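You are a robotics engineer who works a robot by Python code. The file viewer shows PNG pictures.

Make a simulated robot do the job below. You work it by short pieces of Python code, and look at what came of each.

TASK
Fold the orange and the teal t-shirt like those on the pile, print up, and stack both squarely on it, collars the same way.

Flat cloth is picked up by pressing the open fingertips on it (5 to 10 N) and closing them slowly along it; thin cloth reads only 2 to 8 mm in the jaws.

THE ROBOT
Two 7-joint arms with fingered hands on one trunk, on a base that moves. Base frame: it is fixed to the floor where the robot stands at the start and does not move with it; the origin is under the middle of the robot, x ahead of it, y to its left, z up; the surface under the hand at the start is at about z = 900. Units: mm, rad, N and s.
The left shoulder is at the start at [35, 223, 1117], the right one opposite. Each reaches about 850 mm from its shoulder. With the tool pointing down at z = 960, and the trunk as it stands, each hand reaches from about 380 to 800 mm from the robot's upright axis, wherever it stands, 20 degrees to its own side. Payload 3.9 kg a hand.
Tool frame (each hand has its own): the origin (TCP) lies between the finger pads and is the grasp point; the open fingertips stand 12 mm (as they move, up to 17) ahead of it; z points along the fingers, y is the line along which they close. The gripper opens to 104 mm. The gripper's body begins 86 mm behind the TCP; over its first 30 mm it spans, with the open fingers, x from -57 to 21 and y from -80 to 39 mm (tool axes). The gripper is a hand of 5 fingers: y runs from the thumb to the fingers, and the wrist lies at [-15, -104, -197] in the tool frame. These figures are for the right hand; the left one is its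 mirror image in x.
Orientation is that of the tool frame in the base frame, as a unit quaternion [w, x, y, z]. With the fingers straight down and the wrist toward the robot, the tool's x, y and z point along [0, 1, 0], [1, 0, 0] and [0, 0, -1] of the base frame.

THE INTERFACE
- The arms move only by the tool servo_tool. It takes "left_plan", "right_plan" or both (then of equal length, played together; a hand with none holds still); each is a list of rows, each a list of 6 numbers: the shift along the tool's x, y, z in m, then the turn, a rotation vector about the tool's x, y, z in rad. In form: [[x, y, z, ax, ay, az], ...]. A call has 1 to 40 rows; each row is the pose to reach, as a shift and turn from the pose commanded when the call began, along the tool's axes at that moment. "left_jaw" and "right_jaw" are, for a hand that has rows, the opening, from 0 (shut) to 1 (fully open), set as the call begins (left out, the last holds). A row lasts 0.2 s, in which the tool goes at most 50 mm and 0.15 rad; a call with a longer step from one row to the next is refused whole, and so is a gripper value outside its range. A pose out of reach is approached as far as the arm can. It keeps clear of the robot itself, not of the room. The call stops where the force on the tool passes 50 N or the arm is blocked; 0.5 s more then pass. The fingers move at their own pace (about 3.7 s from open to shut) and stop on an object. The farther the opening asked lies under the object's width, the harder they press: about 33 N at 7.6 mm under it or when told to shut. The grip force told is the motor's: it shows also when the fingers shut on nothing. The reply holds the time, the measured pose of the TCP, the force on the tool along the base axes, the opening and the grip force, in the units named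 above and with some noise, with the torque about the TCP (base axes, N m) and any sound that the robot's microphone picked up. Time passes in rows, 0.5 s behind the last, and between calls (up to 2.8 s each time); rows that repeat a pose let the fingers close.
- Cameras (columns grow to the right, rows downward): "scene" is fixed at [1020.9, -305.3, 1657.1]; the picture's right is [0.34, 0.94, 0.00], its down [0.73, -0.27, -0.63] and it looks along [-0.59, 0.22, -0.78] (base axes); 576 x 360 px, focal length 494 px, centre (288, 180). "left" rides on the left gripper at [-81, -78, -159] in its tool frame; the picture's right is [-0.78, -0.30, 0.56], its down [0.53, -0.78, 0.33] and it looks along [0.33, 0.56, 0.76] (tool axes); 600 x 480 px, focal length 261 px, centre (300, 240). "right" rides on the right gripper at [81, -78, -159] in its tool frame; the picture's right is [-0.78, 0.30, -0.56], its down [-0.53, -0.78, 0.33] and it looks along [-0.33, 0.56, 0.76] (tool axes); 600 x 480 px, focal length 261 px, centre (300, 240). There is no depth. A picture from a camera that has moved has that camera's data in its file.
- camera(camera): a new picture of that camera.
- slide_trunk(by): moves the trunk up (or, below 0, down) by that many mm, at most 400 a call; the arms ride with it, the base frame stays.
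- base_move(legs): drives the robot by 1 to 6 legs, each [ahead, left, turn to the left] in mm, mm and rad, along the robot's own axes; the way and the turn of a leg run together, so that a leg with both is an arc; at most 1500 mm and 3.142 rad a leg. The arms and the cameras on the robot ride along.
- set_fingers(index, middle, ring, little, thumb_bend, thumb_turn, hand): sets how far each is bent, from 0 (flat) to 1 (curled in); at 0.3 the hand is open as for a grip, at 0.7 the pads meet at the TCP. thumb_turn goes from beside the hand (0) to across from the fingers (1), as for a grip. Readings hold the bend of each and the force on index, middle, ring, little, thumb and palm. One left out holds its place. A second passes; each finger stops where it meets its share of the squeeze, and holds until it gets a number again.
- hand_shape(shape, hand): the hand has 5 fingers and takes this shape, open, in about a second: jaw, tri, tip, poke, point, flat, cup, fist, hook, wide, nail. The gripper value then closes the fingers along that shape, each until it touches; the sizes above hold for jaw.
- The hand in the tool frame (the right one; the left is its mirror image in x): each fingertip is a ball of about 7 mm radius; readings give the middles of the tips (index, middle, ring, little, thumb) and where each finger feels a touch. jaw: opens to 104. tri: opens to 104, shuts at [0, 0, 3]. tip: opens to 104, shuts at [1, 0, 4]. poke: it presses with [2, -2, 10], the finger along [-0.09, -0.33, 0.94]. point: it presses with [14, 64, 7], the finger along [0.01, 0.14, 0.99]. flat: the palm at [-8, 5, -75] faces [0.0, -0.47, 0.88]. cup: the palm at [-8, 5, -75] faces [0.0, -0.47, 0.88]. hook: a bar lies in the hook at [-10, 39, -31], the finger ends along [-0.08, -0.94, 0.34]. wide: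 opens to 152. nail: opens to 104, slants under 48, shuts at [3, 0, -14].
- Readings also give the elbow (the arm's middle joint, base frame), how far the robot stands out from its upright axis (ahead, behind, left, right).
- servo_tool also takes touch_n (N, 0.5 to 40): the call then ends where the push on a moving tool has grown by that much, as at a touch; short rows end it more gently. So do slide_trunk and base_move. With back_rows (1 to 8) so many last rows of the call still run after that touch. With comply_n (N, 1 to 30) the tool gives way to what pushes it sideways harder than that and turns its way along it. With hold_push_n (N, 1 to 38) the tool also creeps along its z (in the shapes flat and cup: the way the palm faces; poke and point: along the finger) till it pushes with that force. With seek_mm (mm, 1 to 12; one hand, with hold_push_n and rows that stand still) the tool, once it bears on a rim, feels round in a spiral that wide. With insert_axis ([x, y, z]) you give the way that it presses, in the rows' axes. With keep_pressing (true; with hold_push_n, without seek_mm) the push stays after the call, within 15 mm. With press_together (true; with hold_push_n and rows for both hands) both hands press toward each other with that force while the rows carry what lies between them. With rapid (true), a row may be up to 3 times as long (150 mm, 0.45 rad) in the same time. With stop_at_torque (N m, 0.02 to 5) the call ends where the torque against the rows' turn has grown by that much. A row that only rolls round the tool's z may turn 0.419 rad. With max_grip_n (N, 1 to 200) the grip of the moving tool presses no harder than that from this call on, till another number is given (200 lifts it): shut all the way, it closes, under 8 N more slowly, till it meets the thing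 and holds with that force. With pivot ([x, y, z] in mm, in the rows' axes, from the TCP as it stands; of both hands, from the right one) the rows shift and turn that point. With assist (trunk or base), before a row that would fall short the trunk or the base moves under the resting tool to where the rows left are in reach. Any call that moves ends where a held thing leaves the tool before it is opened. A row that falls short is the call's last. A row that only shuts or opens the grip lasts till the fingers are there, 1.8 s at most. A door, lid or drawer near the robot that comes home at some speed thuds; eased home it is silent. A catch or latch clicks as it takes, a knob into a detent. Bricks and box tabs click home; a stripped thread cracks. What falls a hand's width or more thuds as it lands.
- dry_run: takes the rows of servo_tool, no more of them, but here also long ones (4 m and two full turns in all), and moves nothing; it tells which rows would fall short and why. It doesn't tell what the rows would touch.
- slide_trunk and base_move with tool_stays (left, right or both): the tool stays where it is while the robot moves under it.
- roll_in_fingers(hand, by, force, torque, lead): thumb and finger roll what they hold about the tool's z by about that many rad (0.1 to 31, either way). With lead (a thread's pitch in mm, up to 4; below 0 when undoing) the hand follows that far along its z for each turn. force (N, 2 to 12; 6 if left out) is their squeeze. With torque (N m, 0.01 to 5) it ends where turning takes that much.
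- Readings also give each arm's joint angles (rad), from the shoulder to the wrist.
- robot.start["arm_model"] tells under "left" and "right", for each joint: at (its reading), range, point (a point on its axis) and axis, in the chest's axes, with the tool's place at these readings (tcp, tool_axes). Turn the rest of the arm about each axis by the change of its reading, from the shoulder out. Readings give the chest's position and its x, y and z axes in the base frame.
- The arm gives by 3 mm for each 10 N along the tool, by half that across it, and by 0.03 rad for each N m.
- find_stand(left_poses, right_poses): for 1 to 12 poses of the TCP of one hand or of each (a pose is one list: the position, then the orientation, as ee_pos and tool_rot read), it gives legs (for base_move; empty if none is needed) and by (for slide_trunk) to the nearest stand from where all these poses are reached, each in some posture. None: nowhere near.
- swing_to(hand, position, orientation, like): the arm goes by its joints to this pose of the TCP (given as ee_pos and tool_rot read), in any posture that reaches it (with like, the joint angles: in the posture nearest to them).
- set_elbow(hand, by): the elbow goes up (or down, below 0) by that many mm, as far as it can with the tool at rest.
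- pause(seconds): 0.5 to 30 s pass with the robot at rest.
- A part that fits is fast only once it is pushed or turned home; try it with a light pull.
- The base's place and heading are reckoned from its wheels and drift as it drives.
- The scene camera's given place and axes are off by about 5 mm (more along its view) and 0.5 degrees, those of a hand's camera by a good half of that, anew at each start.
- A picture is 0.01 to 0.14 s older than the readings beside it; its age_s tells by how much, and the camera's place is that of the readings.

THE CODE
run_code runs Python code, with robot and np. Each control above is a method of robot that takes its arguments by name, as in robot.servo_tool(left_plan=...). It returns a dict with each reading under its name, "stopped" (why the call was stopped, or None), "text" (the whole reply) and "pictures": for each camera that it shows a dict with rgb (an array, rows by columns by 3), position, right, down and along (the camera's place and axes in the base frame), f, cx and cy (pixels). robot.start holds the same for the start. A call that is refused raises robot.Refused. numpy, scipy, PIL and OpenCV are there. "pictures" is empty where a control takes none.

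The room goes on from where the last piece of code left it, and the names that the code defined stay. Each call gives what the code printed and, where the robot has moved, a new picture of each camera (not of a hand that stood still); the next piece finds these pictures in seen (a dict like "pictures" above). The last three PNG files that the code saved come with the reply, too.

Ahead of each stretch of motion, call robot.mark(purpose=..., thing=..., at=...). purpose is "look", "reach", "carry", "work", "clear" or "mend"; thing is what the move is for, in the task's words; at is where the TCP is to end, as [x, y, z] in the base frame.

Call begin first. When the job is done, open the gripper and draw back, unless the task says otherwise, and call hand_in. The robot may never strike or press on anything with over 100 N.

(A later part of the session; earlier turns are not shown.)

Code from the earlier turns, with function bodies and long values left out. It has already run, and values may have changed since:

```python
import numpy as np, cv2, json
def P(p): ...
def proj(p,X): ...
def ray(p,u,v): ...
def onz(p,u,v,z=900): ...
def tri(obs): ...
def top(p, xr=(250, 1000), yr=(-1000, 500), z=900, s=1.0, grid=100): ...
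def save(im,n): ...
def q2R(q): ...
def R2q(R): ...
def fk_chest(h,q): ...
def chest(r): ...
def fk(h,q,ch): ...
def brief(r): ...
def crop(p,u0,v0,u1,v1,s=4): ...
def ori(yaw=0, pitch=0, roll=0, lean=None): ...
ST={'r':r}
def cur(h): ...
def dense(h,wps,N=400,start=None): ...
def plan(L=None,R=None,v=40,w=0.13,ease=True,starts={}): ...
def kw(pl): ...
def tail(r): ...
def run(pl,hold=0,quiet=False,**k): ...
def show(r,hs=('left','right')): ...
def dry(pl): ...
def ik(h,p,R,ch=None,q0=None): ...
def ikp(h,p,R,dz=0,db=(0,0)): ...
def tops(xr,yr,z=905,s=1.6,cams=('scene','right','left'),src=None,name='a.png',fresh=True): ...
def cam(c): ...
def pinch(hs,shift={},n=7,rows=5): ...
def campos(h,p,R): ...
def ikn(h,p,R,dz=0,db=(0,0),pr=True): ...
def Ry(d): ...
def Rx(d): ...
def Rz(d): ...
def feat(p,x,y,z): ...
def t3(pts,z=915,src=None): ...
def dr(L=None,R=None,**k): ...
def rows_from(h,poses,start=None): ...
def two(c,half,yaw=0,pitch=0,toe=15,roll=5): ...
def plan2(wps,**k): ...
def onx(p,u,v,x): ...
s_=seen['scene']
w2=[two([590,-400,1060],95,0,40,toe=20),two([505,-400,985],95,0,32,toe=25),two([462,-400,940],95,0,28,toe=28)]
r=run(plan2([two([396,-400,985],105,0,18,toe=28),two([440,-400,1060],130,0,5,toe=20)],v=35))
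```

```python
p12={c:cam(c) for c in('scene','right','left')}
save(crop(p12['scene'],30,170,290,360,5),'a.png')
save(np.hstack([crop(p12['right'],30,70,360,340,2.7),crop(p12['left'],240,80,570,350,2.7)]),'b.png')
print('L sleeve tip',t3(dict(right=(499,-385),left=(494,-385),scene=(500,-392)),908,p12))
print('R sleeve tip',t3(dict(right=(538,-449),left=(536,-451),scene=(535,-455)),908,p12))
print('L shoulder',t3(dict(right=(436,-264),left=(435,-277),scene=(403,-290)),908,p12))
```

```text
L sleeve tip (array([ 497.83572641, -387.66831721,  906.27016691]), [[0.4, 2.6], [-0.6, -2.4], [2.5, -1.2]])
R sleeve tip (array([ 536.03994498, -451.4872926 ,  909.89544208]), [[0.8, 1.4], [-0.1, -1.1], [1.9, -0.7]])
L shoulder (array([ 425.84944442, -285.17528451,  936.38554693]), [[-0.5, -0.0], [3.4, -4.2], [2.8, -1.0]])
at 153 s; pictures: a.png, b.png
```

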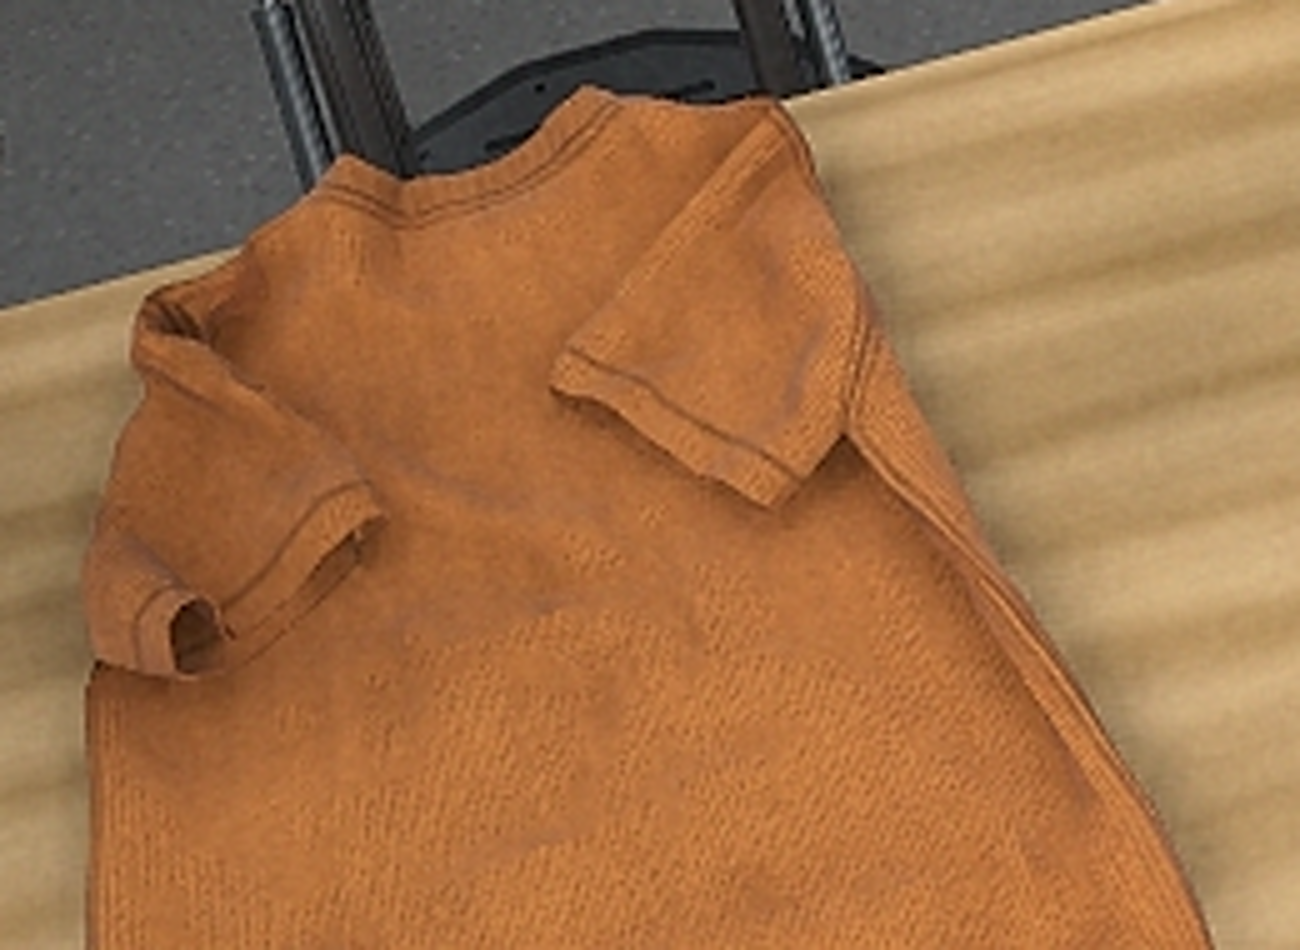

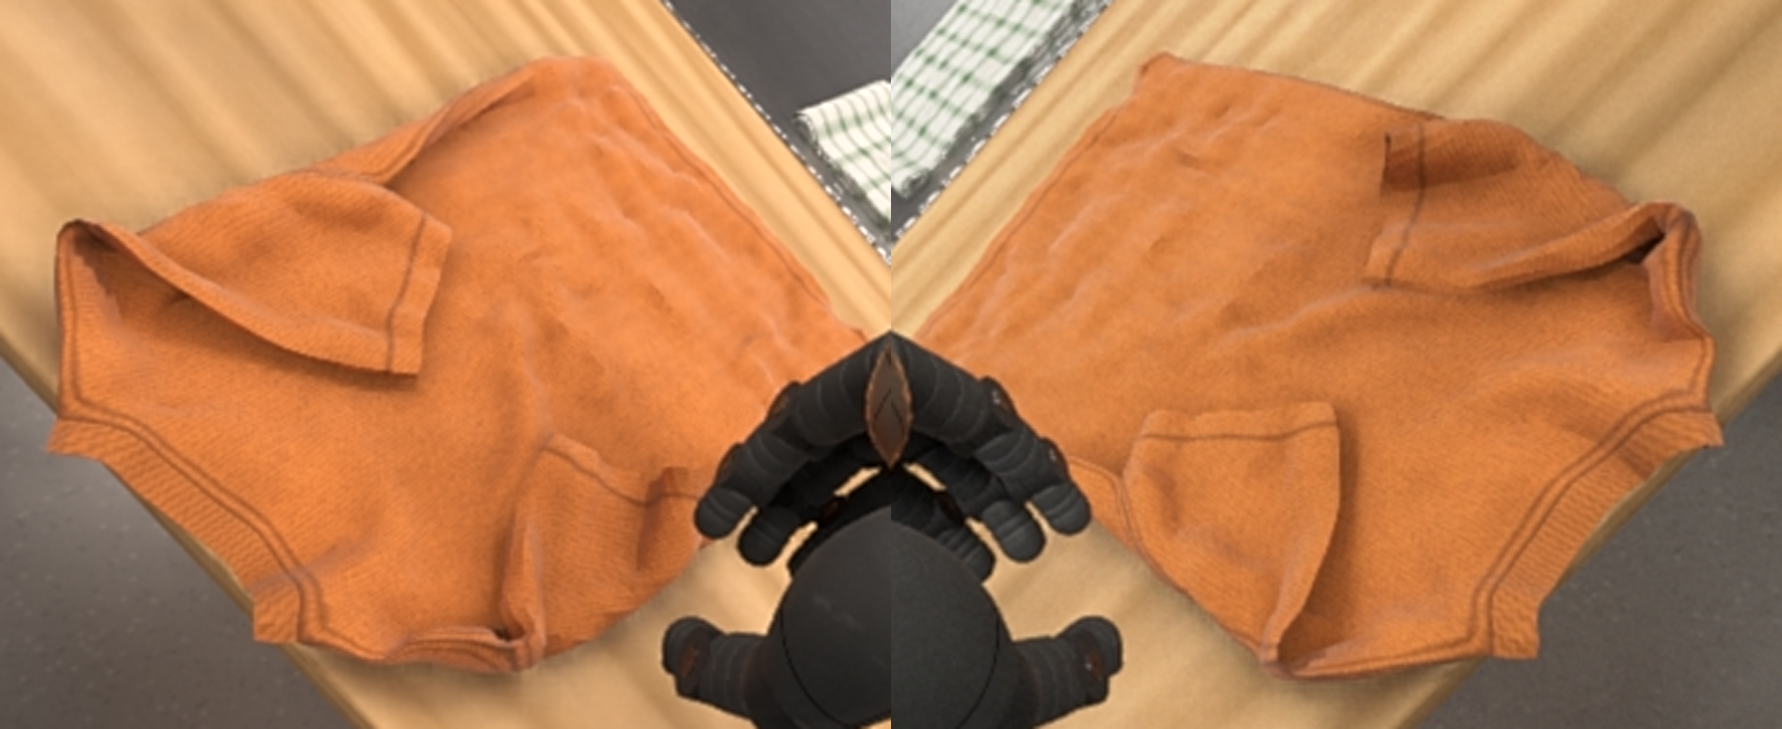

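```python
robot.mark(purpose='reach',thing='orange t-shirt, right sleeve and hem corner',at=[788,-516,945])
r=robot.base_move(legs=[[190,10,0]]); ST['r']=r; print(r['robot x, y, heading'],r['stopped'])
RH=ori(88,0,-14)
pl=plan(L=[([560,-330,1030],ori(-65)),([533,-479,950],ori(-102))],R=[([720,-560,1030],ori(55,0,-6)),([780,-516,950],RH)],v=40)
dry(pl); r=run(pl,left_jaw=0.2,right_jaw=0.2)
tops((400,880),(-600,-350),z=906,s=2,cams=('right','left'))
```

```text
[188.2, -394.9, 0.004] None
every row is in reach
left fingertips at the last pose, as now bent (base frame): [[523.0, -495.0, 946.0], [540.0, -500.0, 946.0], [555.0, -503.0, 950.0], [570.0, -508.0, 963.0], [537.0, -460.0, 947.0]]
right fingertips at the last pose, as now bent (base frame): [[776.0, -497.0, 945.0], [793.0, -497.0, 949.0], [807.0, -498.0, 957.0], [820.0, -496.0, 973.0], [780.0, -536.0, 948.0]]
t 158.8 stopped None chest z 1192.1 [("left joints allow a turn about the tool's z of", [2.793, -2.967]), ("right joints allow a turn about the tool's z of", [0.524, -1.396])]
  left [533.3, -479.7, 949.5] F [-0.3, 0.6, -0.1] w 21.7 g 0.1 ff [0.0, 0.0, 0.0, 0.1, 0.0, 0.0] q [1.31, 0.32, -1.39, 1.82, 1.55, -1.12, -0.37] el [512.0, -85.0, 1107.0]
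  right [780.6, -516.9, 949.7] F [-0.2, 0.6, -0.5] w 21.7 g 0.1 ff [0.1, 0.0, 0.0, 0.0, 0.0, 0.0] q [1.49, 0.61, -1.53, 1.25, 1.92, -0.97, -1.11] el [490.0, -787.0, 1163.0]
at 159 s; pictures: scene, right, left, a.png
```

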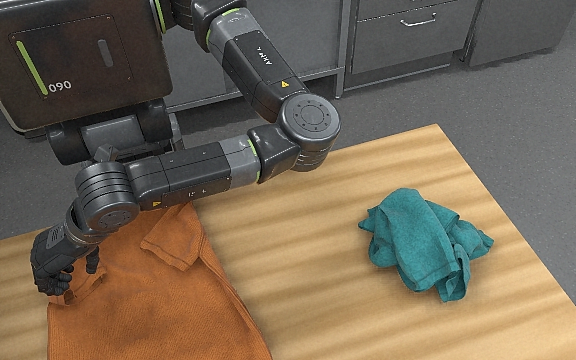

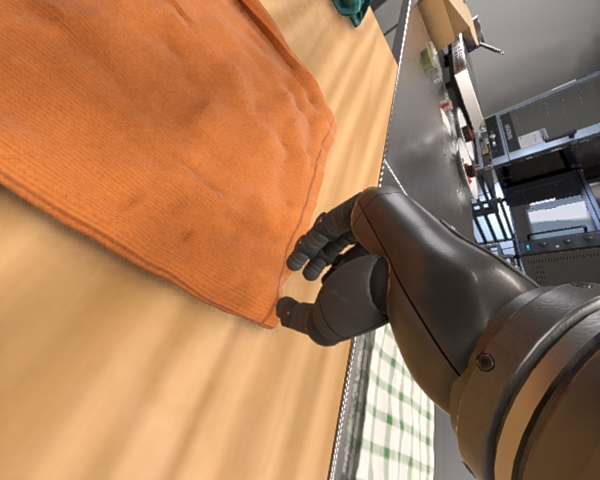

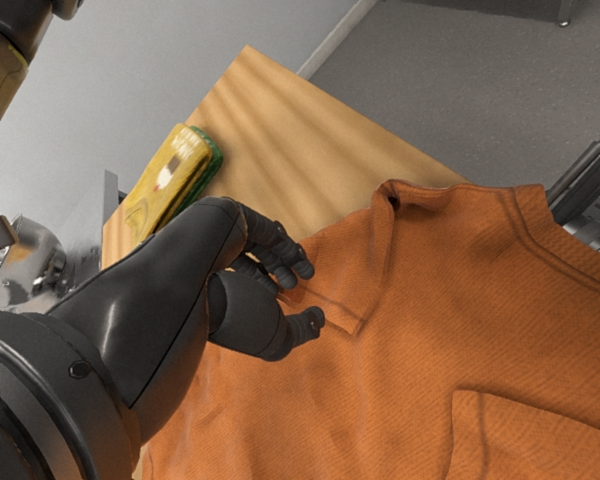

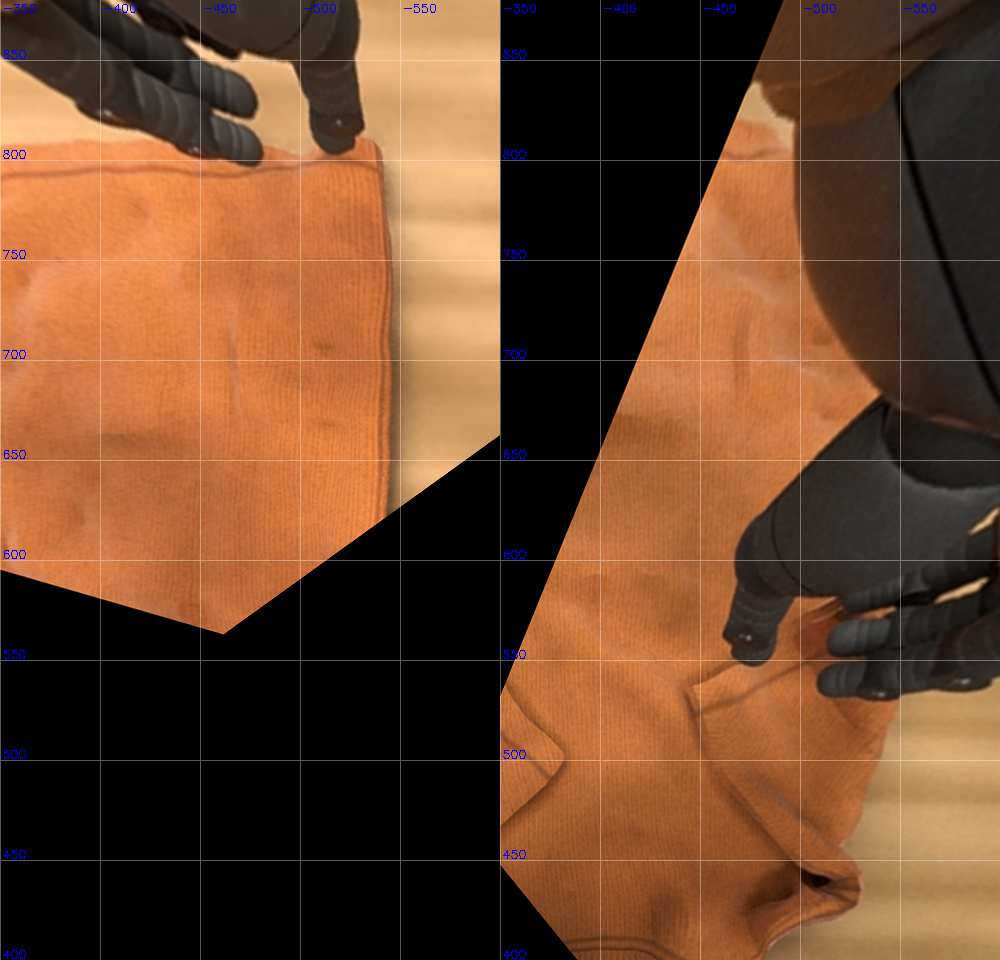

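```python
r=run(plan(L=[([522,-471,922],ori(-100))],R=[([787,-517,920],RH)],v=18),quiet=True)
robot.mark(purpose='work',thing='orange t-shirt, fold the right side in',at=[790,-451,930])
pinch(('left','right'),dict(left=0,right=7),n=5.5,rows=5)
r=run(plan(L=[([520,-460,940],ori(-98)),([512,-425,970],ori(-92))],R=[([789,-497,932],RH),([789,-478,950],ori(90,-5,-15))],v=22))
```

```text
t 161.4 stopped None chest z 1192.2 [('left_mean force', [-0.28, 0.52, 1.75]), ('right_mean force', [-0.42, 0.68, 1.83]), ("left joints allow a turn about the tool's z of", [2.793, -2.967]), ("right joints allow a turn about the tool's z of", [0.524, -1.047])]
  left [522.2, -470.2, 914.1] F [-0.3, 0.6, 4.3] w 22.0 g 0.0 ff [0.0, 0.0, 0.0, 0.0, 0.0, 0.0] q [1.25, 0.37, -1.43, 1.87, 1.45, -1.06, -0.32] el [501.0, -72.0, 1087.0]
  right [790.1, -515.5, 913.2] F [-1.4, 0.8, 5.6] w 21.9 g 0.0 ff [0.0, 0.0, 0.1, 0.1, 0.1, 0.1] q [1.42, 0.56, -1.51, 1.16, 1.92, -0.94, -1.19] el [494.0, -774.0, 1141.0]
t 163.4 stopped None chest z 1192.1 [('left_mean force', [-0.87, 0.24, 4.5]), ('right_mean force', [-0.05, 1.38, 4.79]), ("left joints allow a turn about the tool's z of", [2.793, -2.967]), ("right joints allow a turn about the tool's z of", [0.524, -1.047])]
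  left [522.7, -470.2, 913.8] F [-0.2, 0.0, 2.5] w 0.0 g 32.9 ff [0.1, 0.0, 0.0, 0.0, 0.0, 0.0] q [1.25, 0.37, -1.43, 1.88, 1.44, -1.06, -0.32] el [501.0, -72.0, 1086.0]
  right [791.4, -507.5, 912.9] F [0.0, 1.6, 3.1] w 0.0 g 32.9 ff [0.0, 0.1, 0.0, 0.0, 0.0, 0.0] q [1.42, 0.55, -1.51, 1.16, 1.91, -0.93, -1.17] el [496.0, -771.0, 1140.0]
t 165.7 stopped None chest z 1192.1 [("left joints allow a turn about the tool's z of", [3.142, -2.618]), ("right joints allow a turn about the tool's z of", [3.84, -1.047])]
  left [510.7, -425.0, 968.6] F [-0.7, 0.6, -0.2] w 0.0 g 2.6 ff [0.0, 0.0, 0.0, 0.0, 0.1, 0.0] q [1.31, 0.52, -1.35, 2.08, 1.46, -1.12, -0.11] el [490.0, -25.0, 1114.0]
  right [788.0, -479.0, 947.2] F [-0.1, 0.5, -0.5] w 0.0 g 2.7 ff [0.1, 0.0, 0.0, 0.1, 0.0, 0.0] q [1.52, 0.48, -1.55, 1.19, 1.82, -1.0, -1.05] el [510.0, -749.0, 1167.0]
at 166 s; pictures: scene, right, left
```

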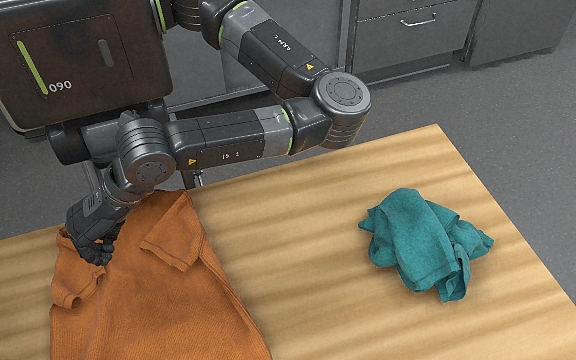

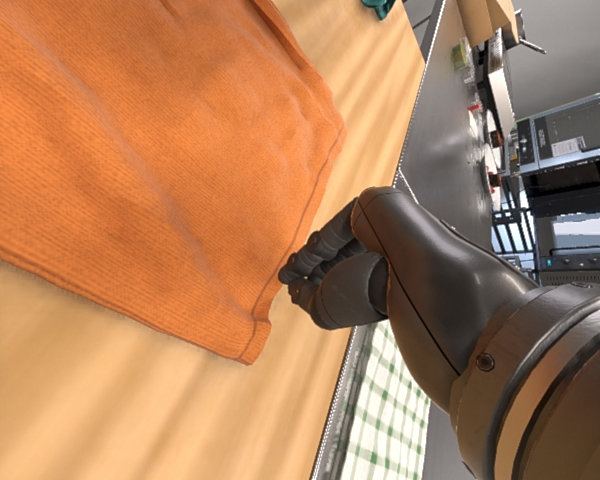

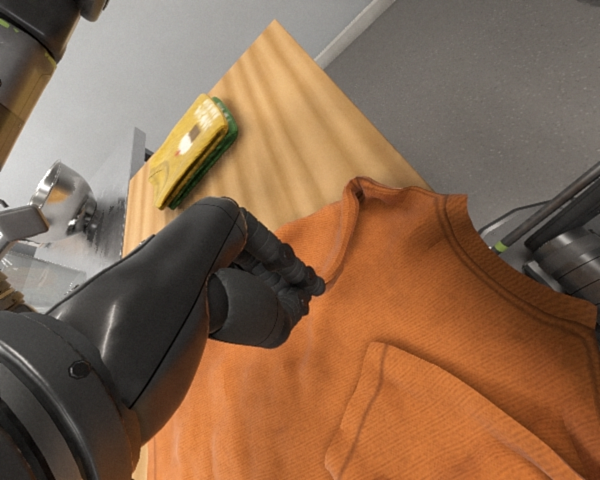

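```python
tops((400,880),(-600,-350),z=906,s=2)
```

```text
at 166 s; pictures: a.png
```

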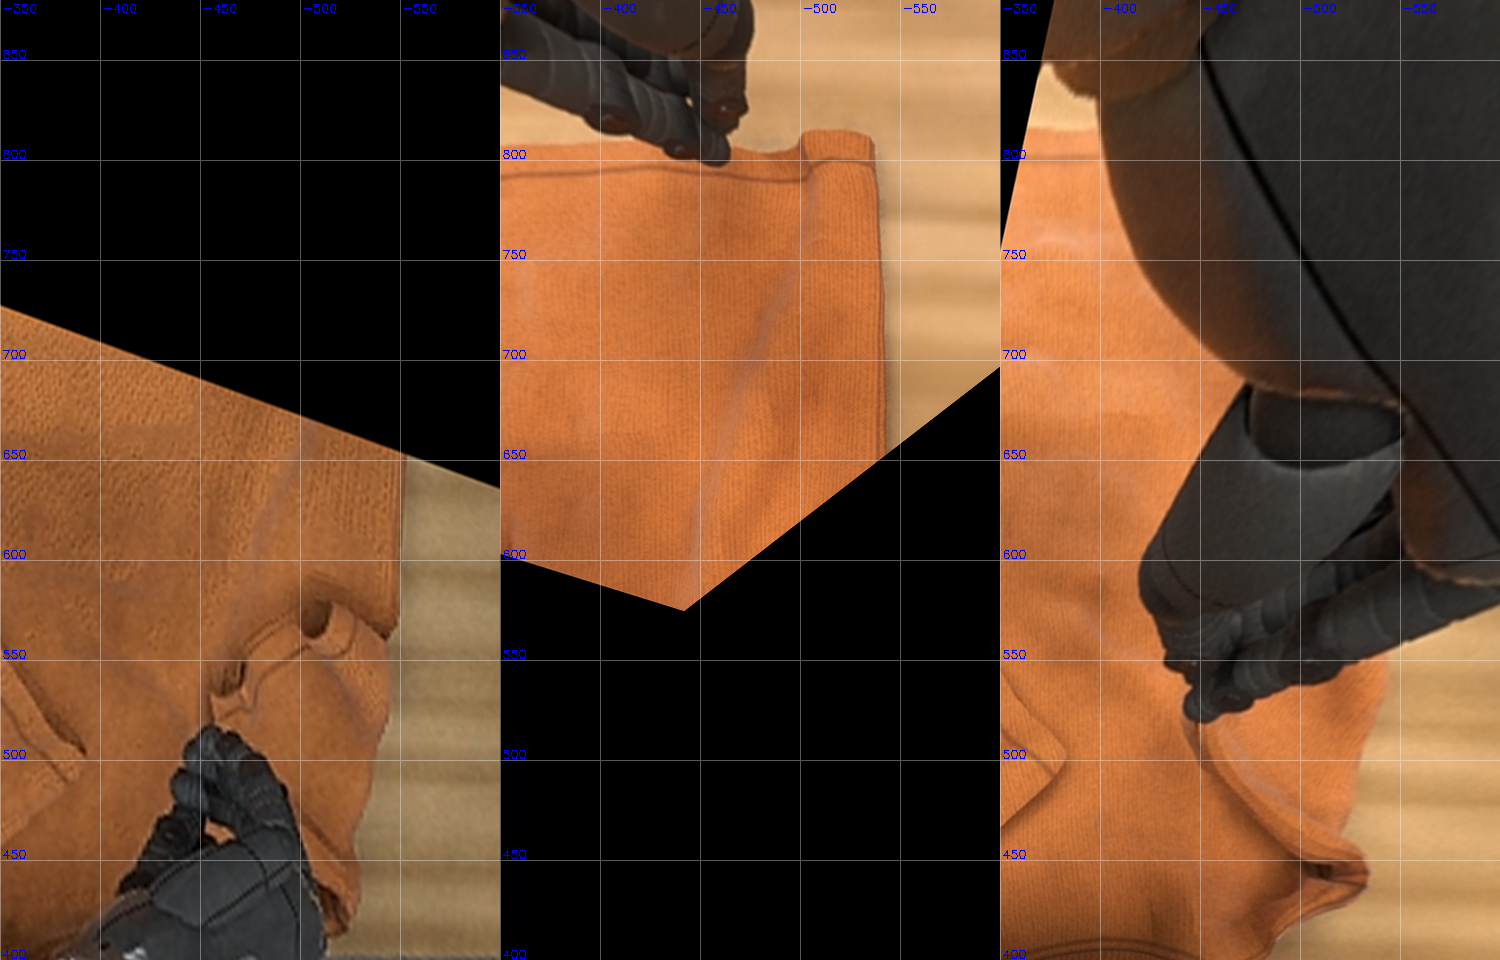

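```python
robot.mark(purpose='mend',thing='orange t-shirt, right sleeve and hem corner',at=[789,-511,913])
RH=ori(88,0,-10)
r=run(plan(L=[([519,-468,950],ori(-99)),([521,-475,922],ori(-100))],R=[([787,-507,942],RH),([788,-512,920],RH)],v=14),left_jaw=0.27,right_jaw=0.27,quiet=True)
robot.mark(purpose='work',thing='orange t-shirt, fold the right side in',at=[790,-451,930])
pinch(('left','right'),dict(left=0,right=8),n=7.5,rows=6)
r=run(plan(L=[([520,-462,940],ori(-98)),([512,-425,970],ori(-92))],R=[([789,-494,932],RH),([789,-478,950],ori(90,-5,-14))],v=22))
```

```text
t 169.6 stopped None chest z 1192.8 [('left_mean force', [-0.49, 0.71, 4.49]), ('right_mean force', [-0.81, 0.36, 4.27]), ("left joints allow a turn about the tool's z of", [2.793, -2.967]), ("right joints allow a turn about the tool's z of", [0.524, -0.698])]
  left [521.4, -475.9, 913.5] F [-0.3, 0.0, 6.6] w 30.0 g 12.0 ff [0.0, 0.0, 0.0, 0.0, 0.0, 0.0] q [1.23, 0.35, -1.42, 1.86, 1.44, -1.07, -0.33] el [501.0, -77.0, 1082.0]
  right [789.6, -511.0, 912.6] F [-1.7, -0.2, 7.7] w 29.4 g 0.1 ff [0.0, 0.0, 0.0, 0.0, 0.0, 0.0] q [1.41, 0.52, -1.49, 1.08, 1.95, -1.01, -1.2] el [500.0, -762.0, 1139.0]
t 171.6 stopped None chest z 1192.8 [('left_mean force', [-1.12, 1.07, 8.95]), ('right_mean force', [-0.07, 1.88, 7.97]), ("left joints allow a turn about the tool's z of", [2.793, -2.967]), ("right joints allow a turn about the tool's z of", [0.524, -0.698])]
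  left [520.5, -475.9, 913.5] F [-1.5, 0.5, 8.0] w 4.9 g 33.1 ff [0.1, 0.0, 0.0, 0.0, 0.0, 0.1] q [1.23, 0.35, -1.42, 1.86, 1.44, -1.07, -0.33] el [501.0, -78.0, 1082.0]
  right [791.0, -502.9, 913.9] F [-2.5, 0.0, 8.8] w 0.0 g 32.7 ff [0.0, 0.1, 0.0, 0.0, 0.0, 0.0] q [1.41, 0.5, -1.49, 1.08, 1.94, -1.0, -1.18] el [503.0, -757.0, 1139.0]
t 173.3 stopped None chest z 1192.7 [("left joints allow a turn about the tool's z of", [3.142, -2.618]), ("right joints allow a turn about the tool's z of", [3.665, -0.873])]
  left [512.5, -424.3, 966.2] F [0.8, 0.1, -0.6] w 0.0 g 33.1 ff [0.0, 0.0, 0.0, 0.0, 0.0, 0.0] q [1.3, 0.51, -1.34, 2.08, 1.44, -1.13, -0.1] el [489.0, -27.0, 1110.0]
  right [788.3, -478.9, 944.1] F [-1.2, 0.7, -0.7] w 0.0 g 33.0 ff [0.0, 0.0, 0.0, 0.0, 0.1, 0.0] q [1.5, 0.46, -1.54, 1.16, 1.83, -1.03, -1.05] el [512.0, -744.0, 1164.0]
at 173 s; pictures: scene, right
```

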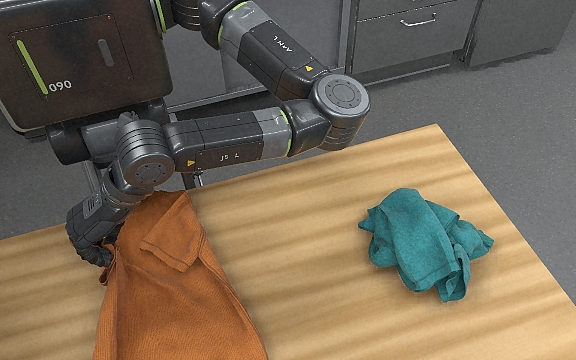

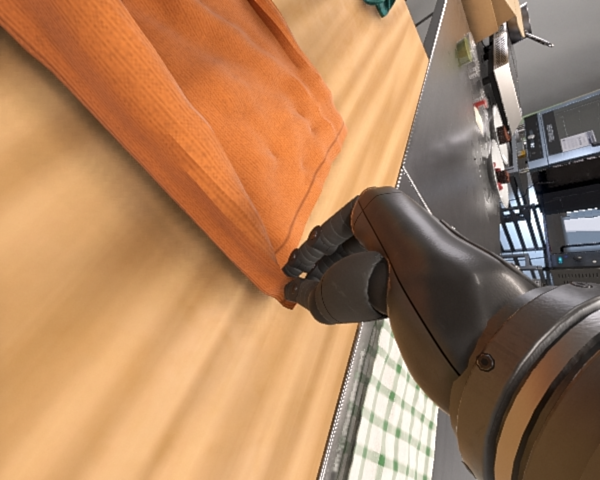

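```python
p13={c:cam(c) for c in('scene','right','left')}
save(np.hstack([crop(p13['scene'],50,170,290,360,4)[:760],crop(p13['left'],250,160,500,413,3)[:760].repeat(1,0)[:759].copy() if False else cv2.resize(crop(p13['left'],250,160,500,410,3),(760,760))]),'a.png')
```

```text
at 177 s; pictures: a.png
```

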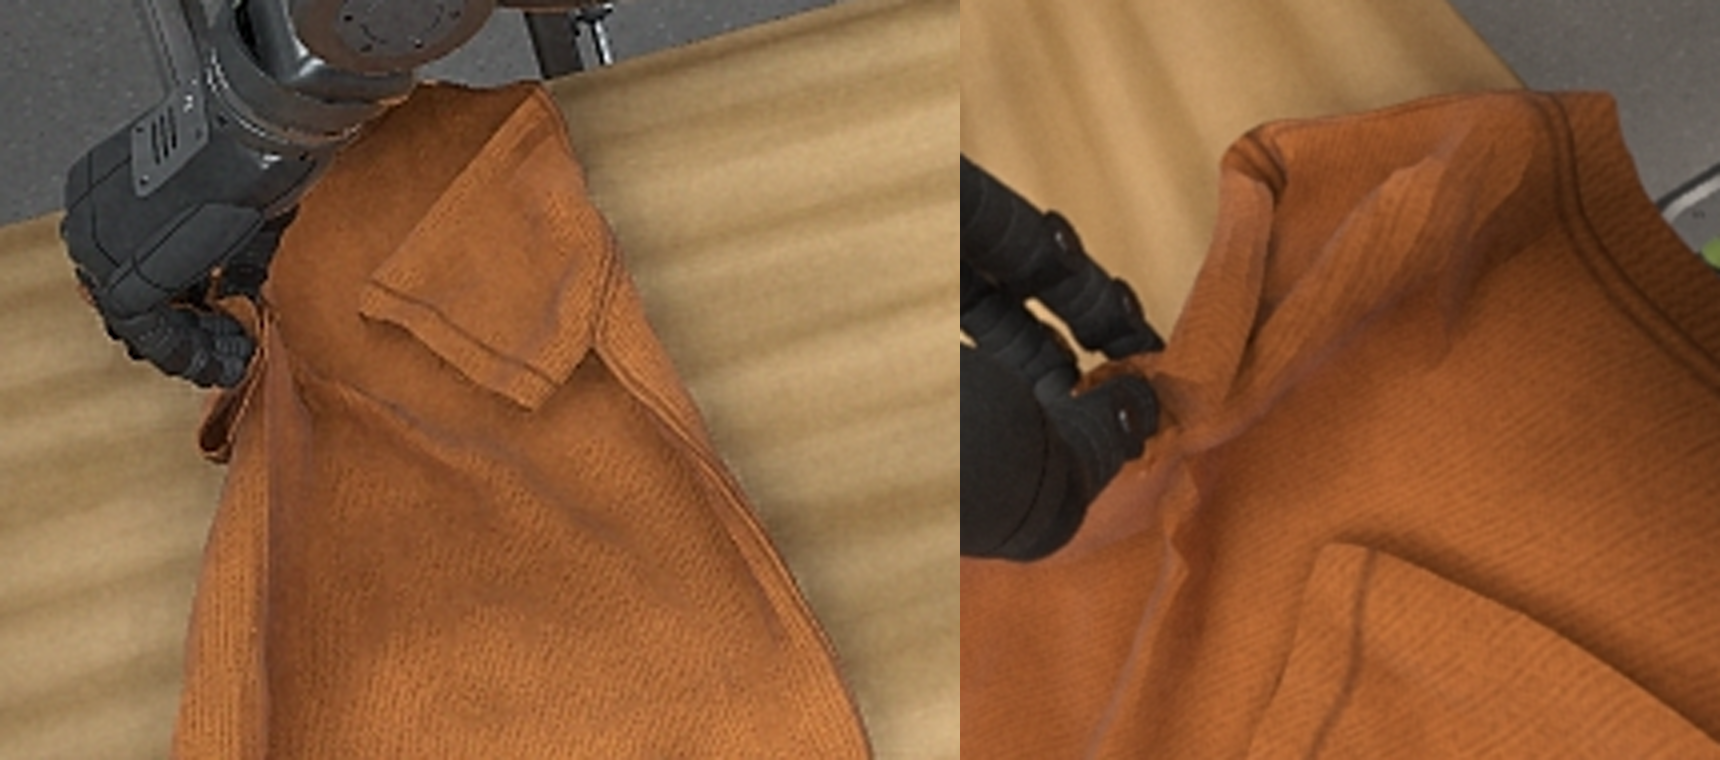

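```python
robot.mark(purpose='mend',thing='orange t-shirt, right sleeve, turn it out onto the table',at=[505,-625,925])
r=run(plan(L=[([516,-470,945],ori(-94)),([518,-503,924],ori(-92))],R=[([789,-498,935],RH),([790,-515,922],RH)],v=20),quiet=True)
pl=plan(L=[([517,-520,922],ori(-92)),([510,-580,921],ori(-90)),([505,-630,922],ori(-88)),([505,-632,960],ori(-88))],v=9)
dry(pl)
r=run(pl,left_jaw=0.27)
tops((380,880),(-700,-300),z=906,s=1.4)
```

```text
every row is in reach
left fingertips at the last pose, as now bent (base frame): [[498.0, -642.0, 956.0], [519.0, -635.0, 958.0], [533.0, -631.0, 961.0], [548.0, -631.0, 973.0], [504.0, -630.0, 961.0]]
t 184.2 stopped None chest z 1191.7 [("left joints allow a turn about the tool's z of", [1.222, -1.396])]
  left [505.7, -630.8, 960.1] F [-0.4, 0.6, -0.4] w 28.1 g 0.0 ff [0.1, 0.0, 0.0, 0.0, 0.1, 0.1] q [1.43, -0.1, -1.51, 1.6, 1.3, -1.01, 0.17] el [527.0, -221.0, 1137.0]
at 184 s; pictures: scene, right, left, a.png
```

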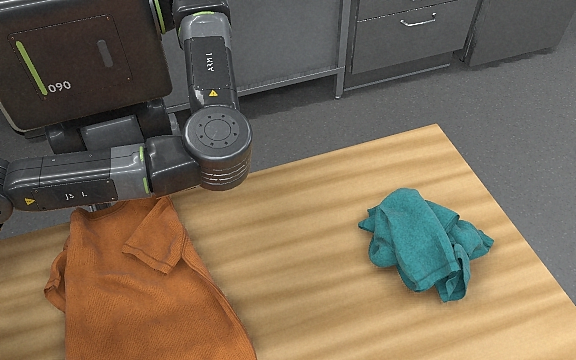

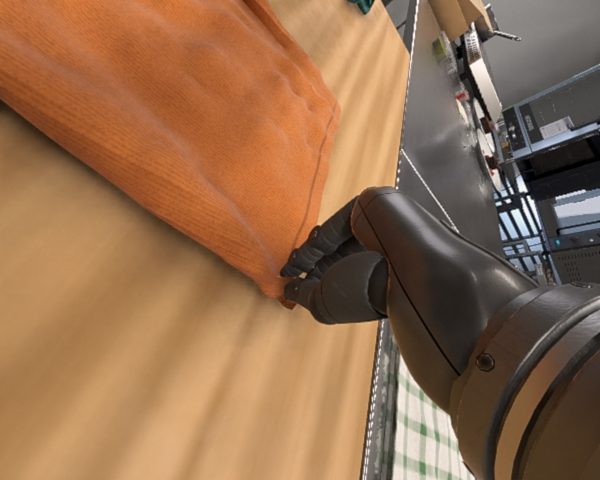

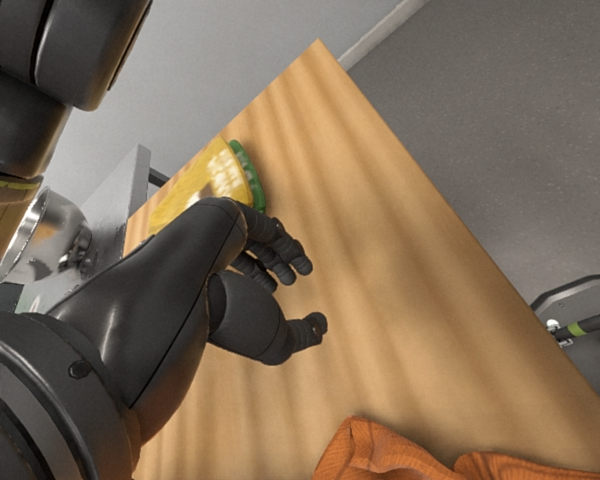

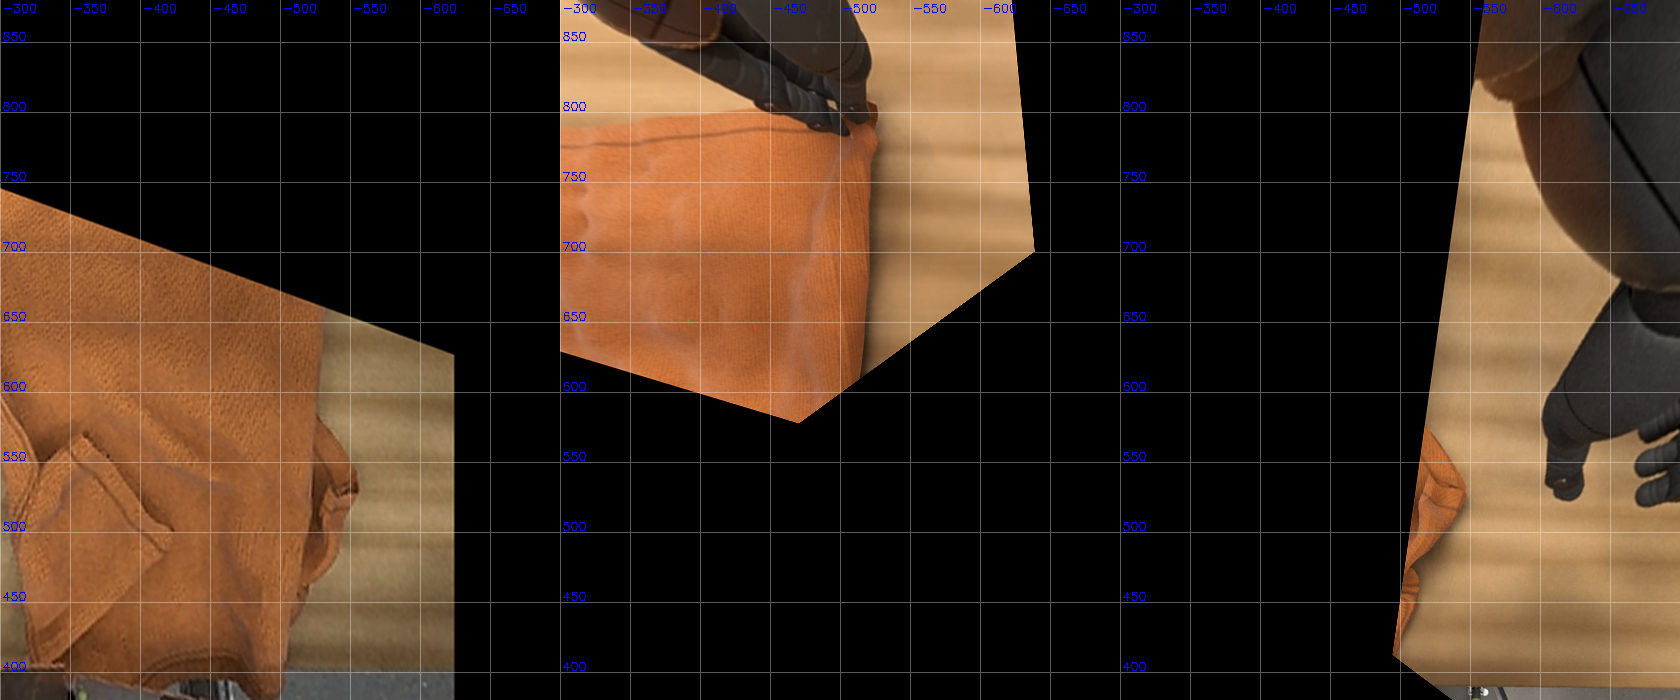

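```python
p13={c:cam(c) for c in('scene','left')}
save(np.hstack([crop(p13['scene'],30,200,150,340,6),crop(p13['left'],300,340,440,480,6)]),'a.png')
print(tri([(p13['scene'],44,291),(p13['left'],351,417)]))
```

```text
(array([ 530.24128139, -551.09623989,  906.43041111]), [[2.9, -1.5], [-4.1, -6.1]])
at 184 s; pictures: a.png
```

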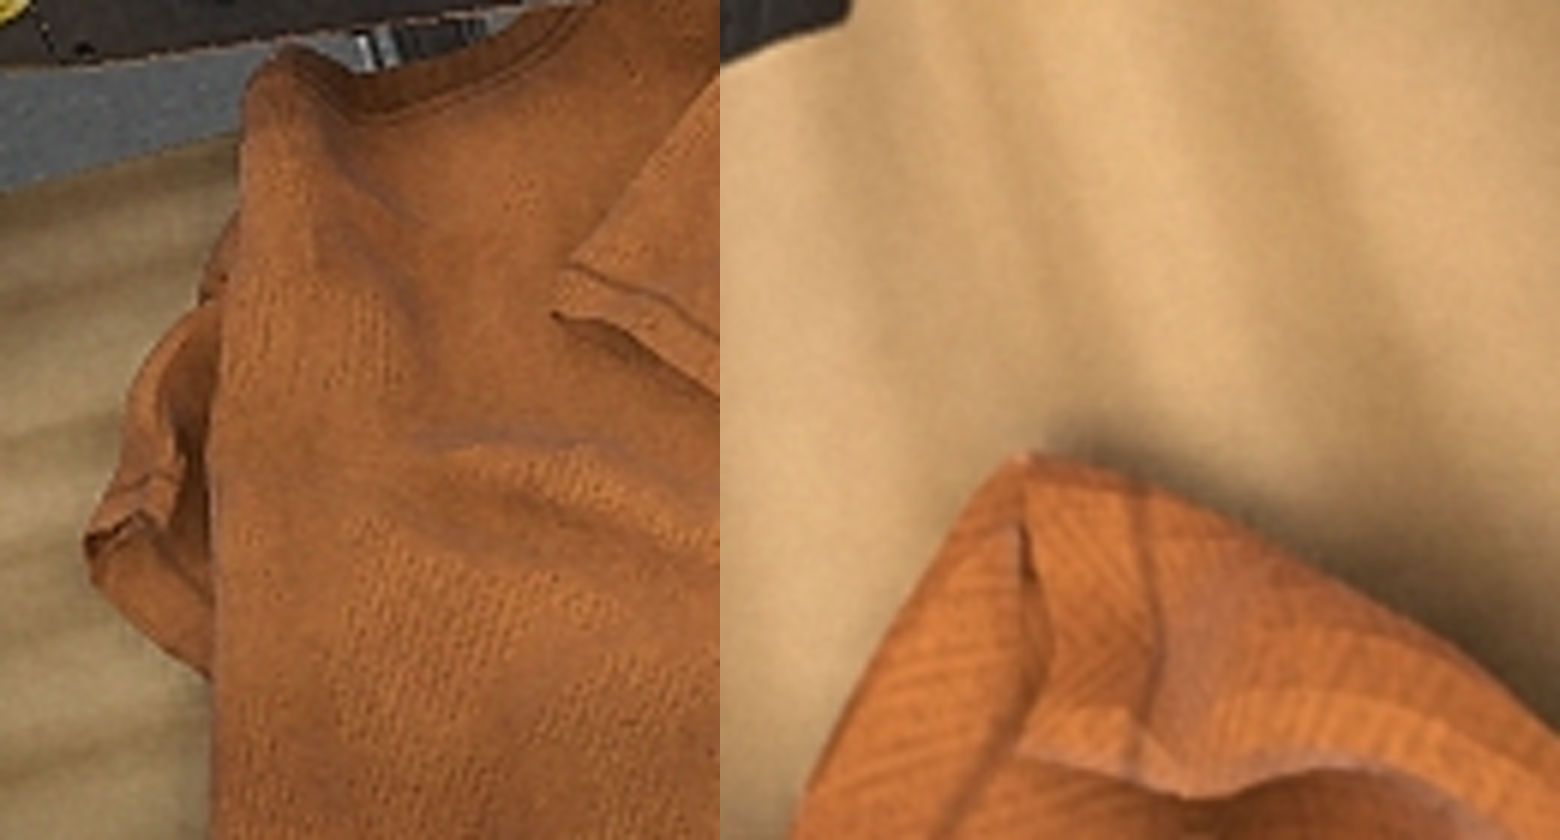

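```python
robot.mark(purpose='mend',thing='orange t-shirt, right sleeve',at=[516,-547,913])
r=run(plan(L=[([513,-575,960],ori(-90)),([516,-549,945],ori(-90)),([516,-547,921],ori(-90))],v=22),quiet=True)
pinch(('left',),dict(left=0),n=7.5,rows=5)
robot.mark(purpose='work',thing='orange t-shirt, fold the right side in',at=[495,-375,935])
r=run(plan(L=[([510,-575,950],ori(-90)),([500,-575,1020],ori(-88))],R=[([790,-522,930],RH),([790,-520,950],RH)],v=20))
```

```text
t 187.1 stopped None chest z 1192.3 [('left_mean force', [-0.49, 0.89, 2.6]), ('right_mean force', [0.25, 0.61, -0.43]), ("left joints allow a turn about the tool's z of", [1.92, -2.269])]
  left [515.1, -546.9, 913.1] F [-0.7, 1.7, 8.0] w 28.7 g 0.1 ff [0.1, 0.0, 0.0, 0.0, 0.0, 0.1] q [1.34, 0.16, -1.56, 1.79, 1.27, -0.96, 0.06] el [523.0, -140.0, 1109.0]
t 190.3 stopped None chest z 1192.2 [('left_mean force', [-0.34, 2.22, 6.17]), ('left_touch', [None, [8.1, -1.7, 12.2], None, None, None]), ('right_mean force', [0.31, 0.6, -0.47]), ("left joints allow a turn about the tool's z of", [1.92, -2.269])]
  left [515.7, -547.1, 911.1] F [-0.5, 2.9, 7.2] w 0.0 g 32.4 ff [0.0, 3.3, 0.0, 0.1, 0.1, 0.0] q [1.34, 0.16, -1.56, 1.78, 1.27, -0.95, 0.05] el [522.0, -139.0, 1107.0]
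t 192.4 stopped None chest z 1192.2 [("left joints allow a turn about the tool's z of", [1.745, -1.92]), ("right joints allow a turn about the tool's z of", [2.793, -0.698])]
  left [499.7, -575.6, 1016.3] F [-0.1, 0.7, -0.3] w 0.0 g 32.8 ff [0.0, 0.1, 0.0, 0.0, 0.1, 0.0] q [1.5, 0.05, -1.4, 1.79, 1.4, -1.12, 0.2] el [534.0, -173.0, 1163.0]
  right [790.2, -520.1, 949.3] F [0.1, 0.3, -0.9] w 0.0 g 33.2 ff [0.1, 0.1, 0.1, 0.1, 0.1, 0.1] q [1.47, 0.55, -1.47, 1.12, 1.94, -1.07, -1.16] el [499.0, -770.0, 1155.0]
at 192 s; pictures: scene, right, left
```

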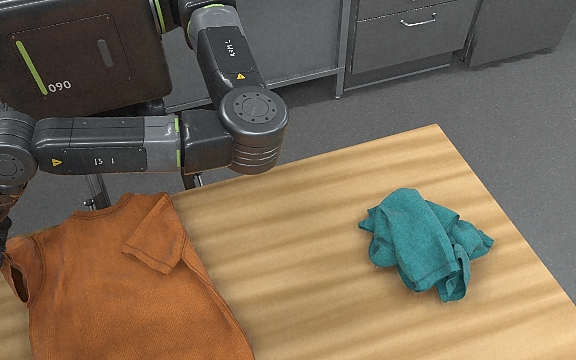

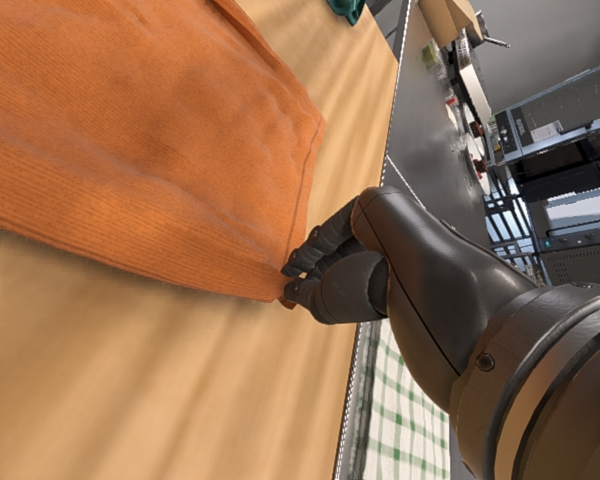

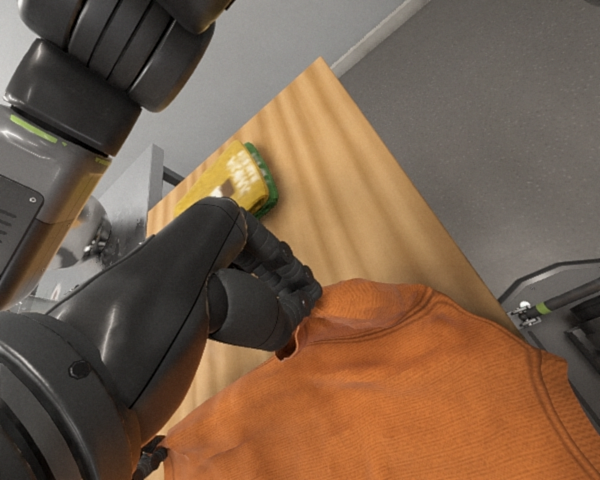

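```python
tops((350,880),(-650,-220),z=905,s=1.3)
```

```text
at 193 s; pictures: a.png
```

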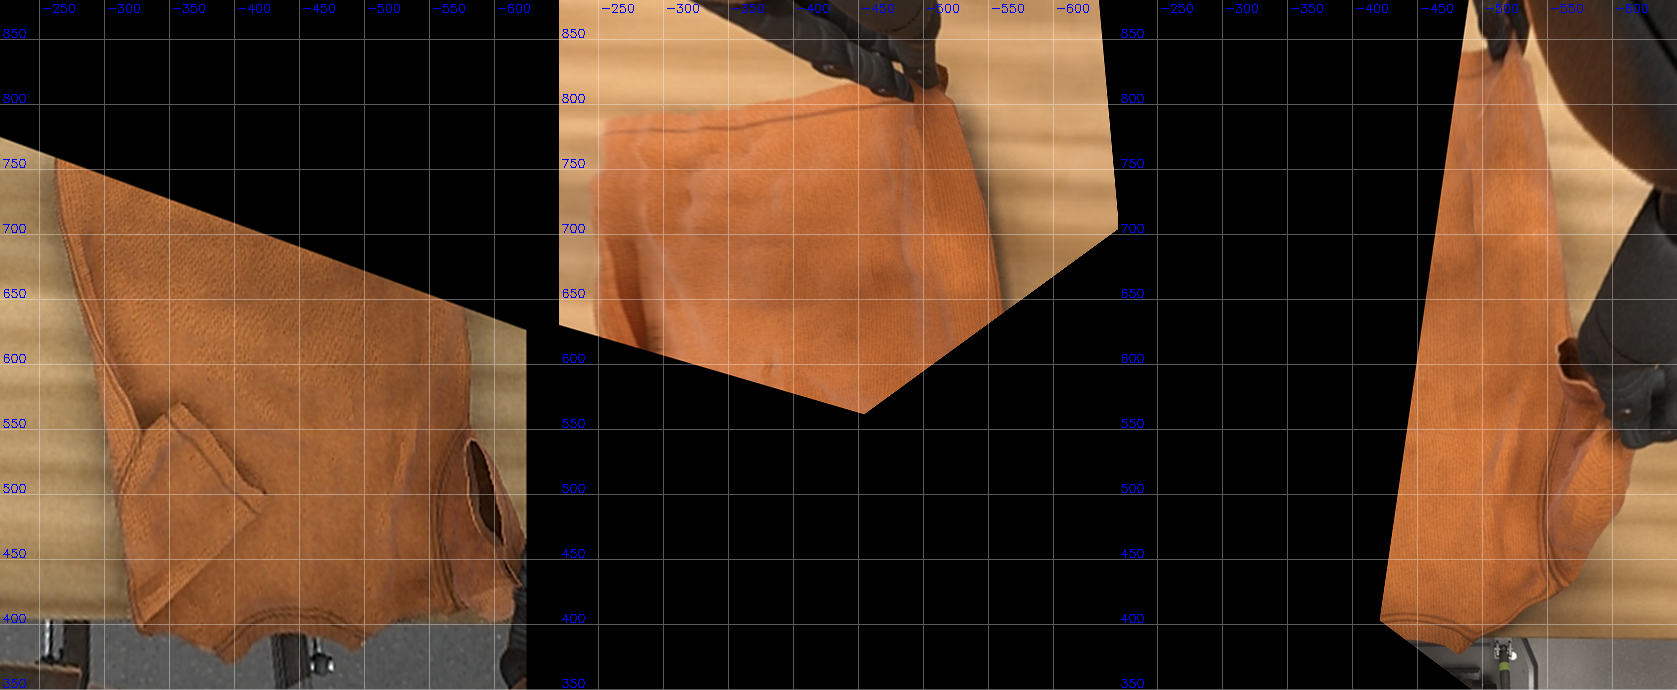

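```python
robot.mark(purpose='mend',thing='orange t-shirt, lay the right side out flat',at=[525,-660,922])
pl=plan(L=[([515,-630,975],ori(-84)),([528,-660,924],ori(-80))],R=[([805,-533,940],RH),([816,-543,921],RH)],v=18)
dry(pl); r=run(pl,quiet=True)
robot.mark(purpose='clear',thing='orange t-shirt, right side',at=[525,-650,970])
r=run(plan(L=[([528,-668,922],ori(-80))],R=[([816,-551,920],RH)],v=2,ease=False),left_jaw=0.27,right_jaw=0.27,hold=1,quiet=True)
robot.mark(purpose='reach',thing='orange t-shirt, left sleeve and hem corner',at=[470,-390,990])
pl=plan(L=[([530,-660,965],ori(-80)),([620,-400,1020],ori(-85,0,3)),([785,-285,965],ori(-86,0,10))],R=[([815,-553,962],RH),([690,-600,1020],ori(75,0,-4)),([480,-420,990],ori(50,0,0))],v=40)
dry(pl); r=run(pl)
tops((350,880),(-650,-220),z=905,s=1.3)
```

```text
every row is in reach
left fingertips at the last pose, as now bent (base frame): [[523.0, -660.0, 922.0], [541.0, -658.0, 921.0], [557.0, -655.0, 925.0], [571.0, -655.0, 937.0], [529.0, -656.0, 925.0]]
right fingertips at the last pose, as now bent (base frame): [[810.0, -536.0, 915.0], [828.0, -540.0, 917.0], [843.0, -544.0, 925.0], [856.0, -542.0, 940.0], [817.0, -547.0, 918.0]]
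every row is in reach
left fingertips at the last pose, as now bent (base frame): [[782.0, -307.0, 961.0], [798.0, -307.0, 964.0], [813.0, -306.0, 971.0], [827.0, -307.0, 985.0], [784.0, -263.0, 963.0]]
right fingertips at the last pose, as now bent (base frame): [[489.0, -400.0, 987.0], [502.0, -411.0, 987.0], [515.0, -421.0, 991.0], [528.0, -429.0, 1003.0], [466.0, -437.0, 988.0]]
t 201.7 stopped None chest z 1190.5 [("left joints allow a turn about the tool's z of", [0.873, -3.665]), ("right joints allow a turn about the tool's z of", [0.0, -4.014])]
  left [785.8, -285.0, 965.9] F [-0.3, 0.7, -0.2] w 30.0 g 0.0 ff [0.1, 0.0, 0.0, 0.0, 0.1, 0.0] q [1.4, 0.51, -1.27, 1.15, 1.76, -1.16, -1.03] el [497.0, -28.0, 1137.0]
  right [479.7, -419.7, 990.6] F [0.0, 0.4, -0.5] w 29.4 g 0.0 ff [0.1, 0.0, 0.1, 0.0, 0.0, 0.0] q [1.63, 0.68, -1.6, 2.49, 1.02, -1.19, 1.06] el [479.0, -807.0, 1197.0]
at 202 s; pictures: scene, right, left, a.png
```

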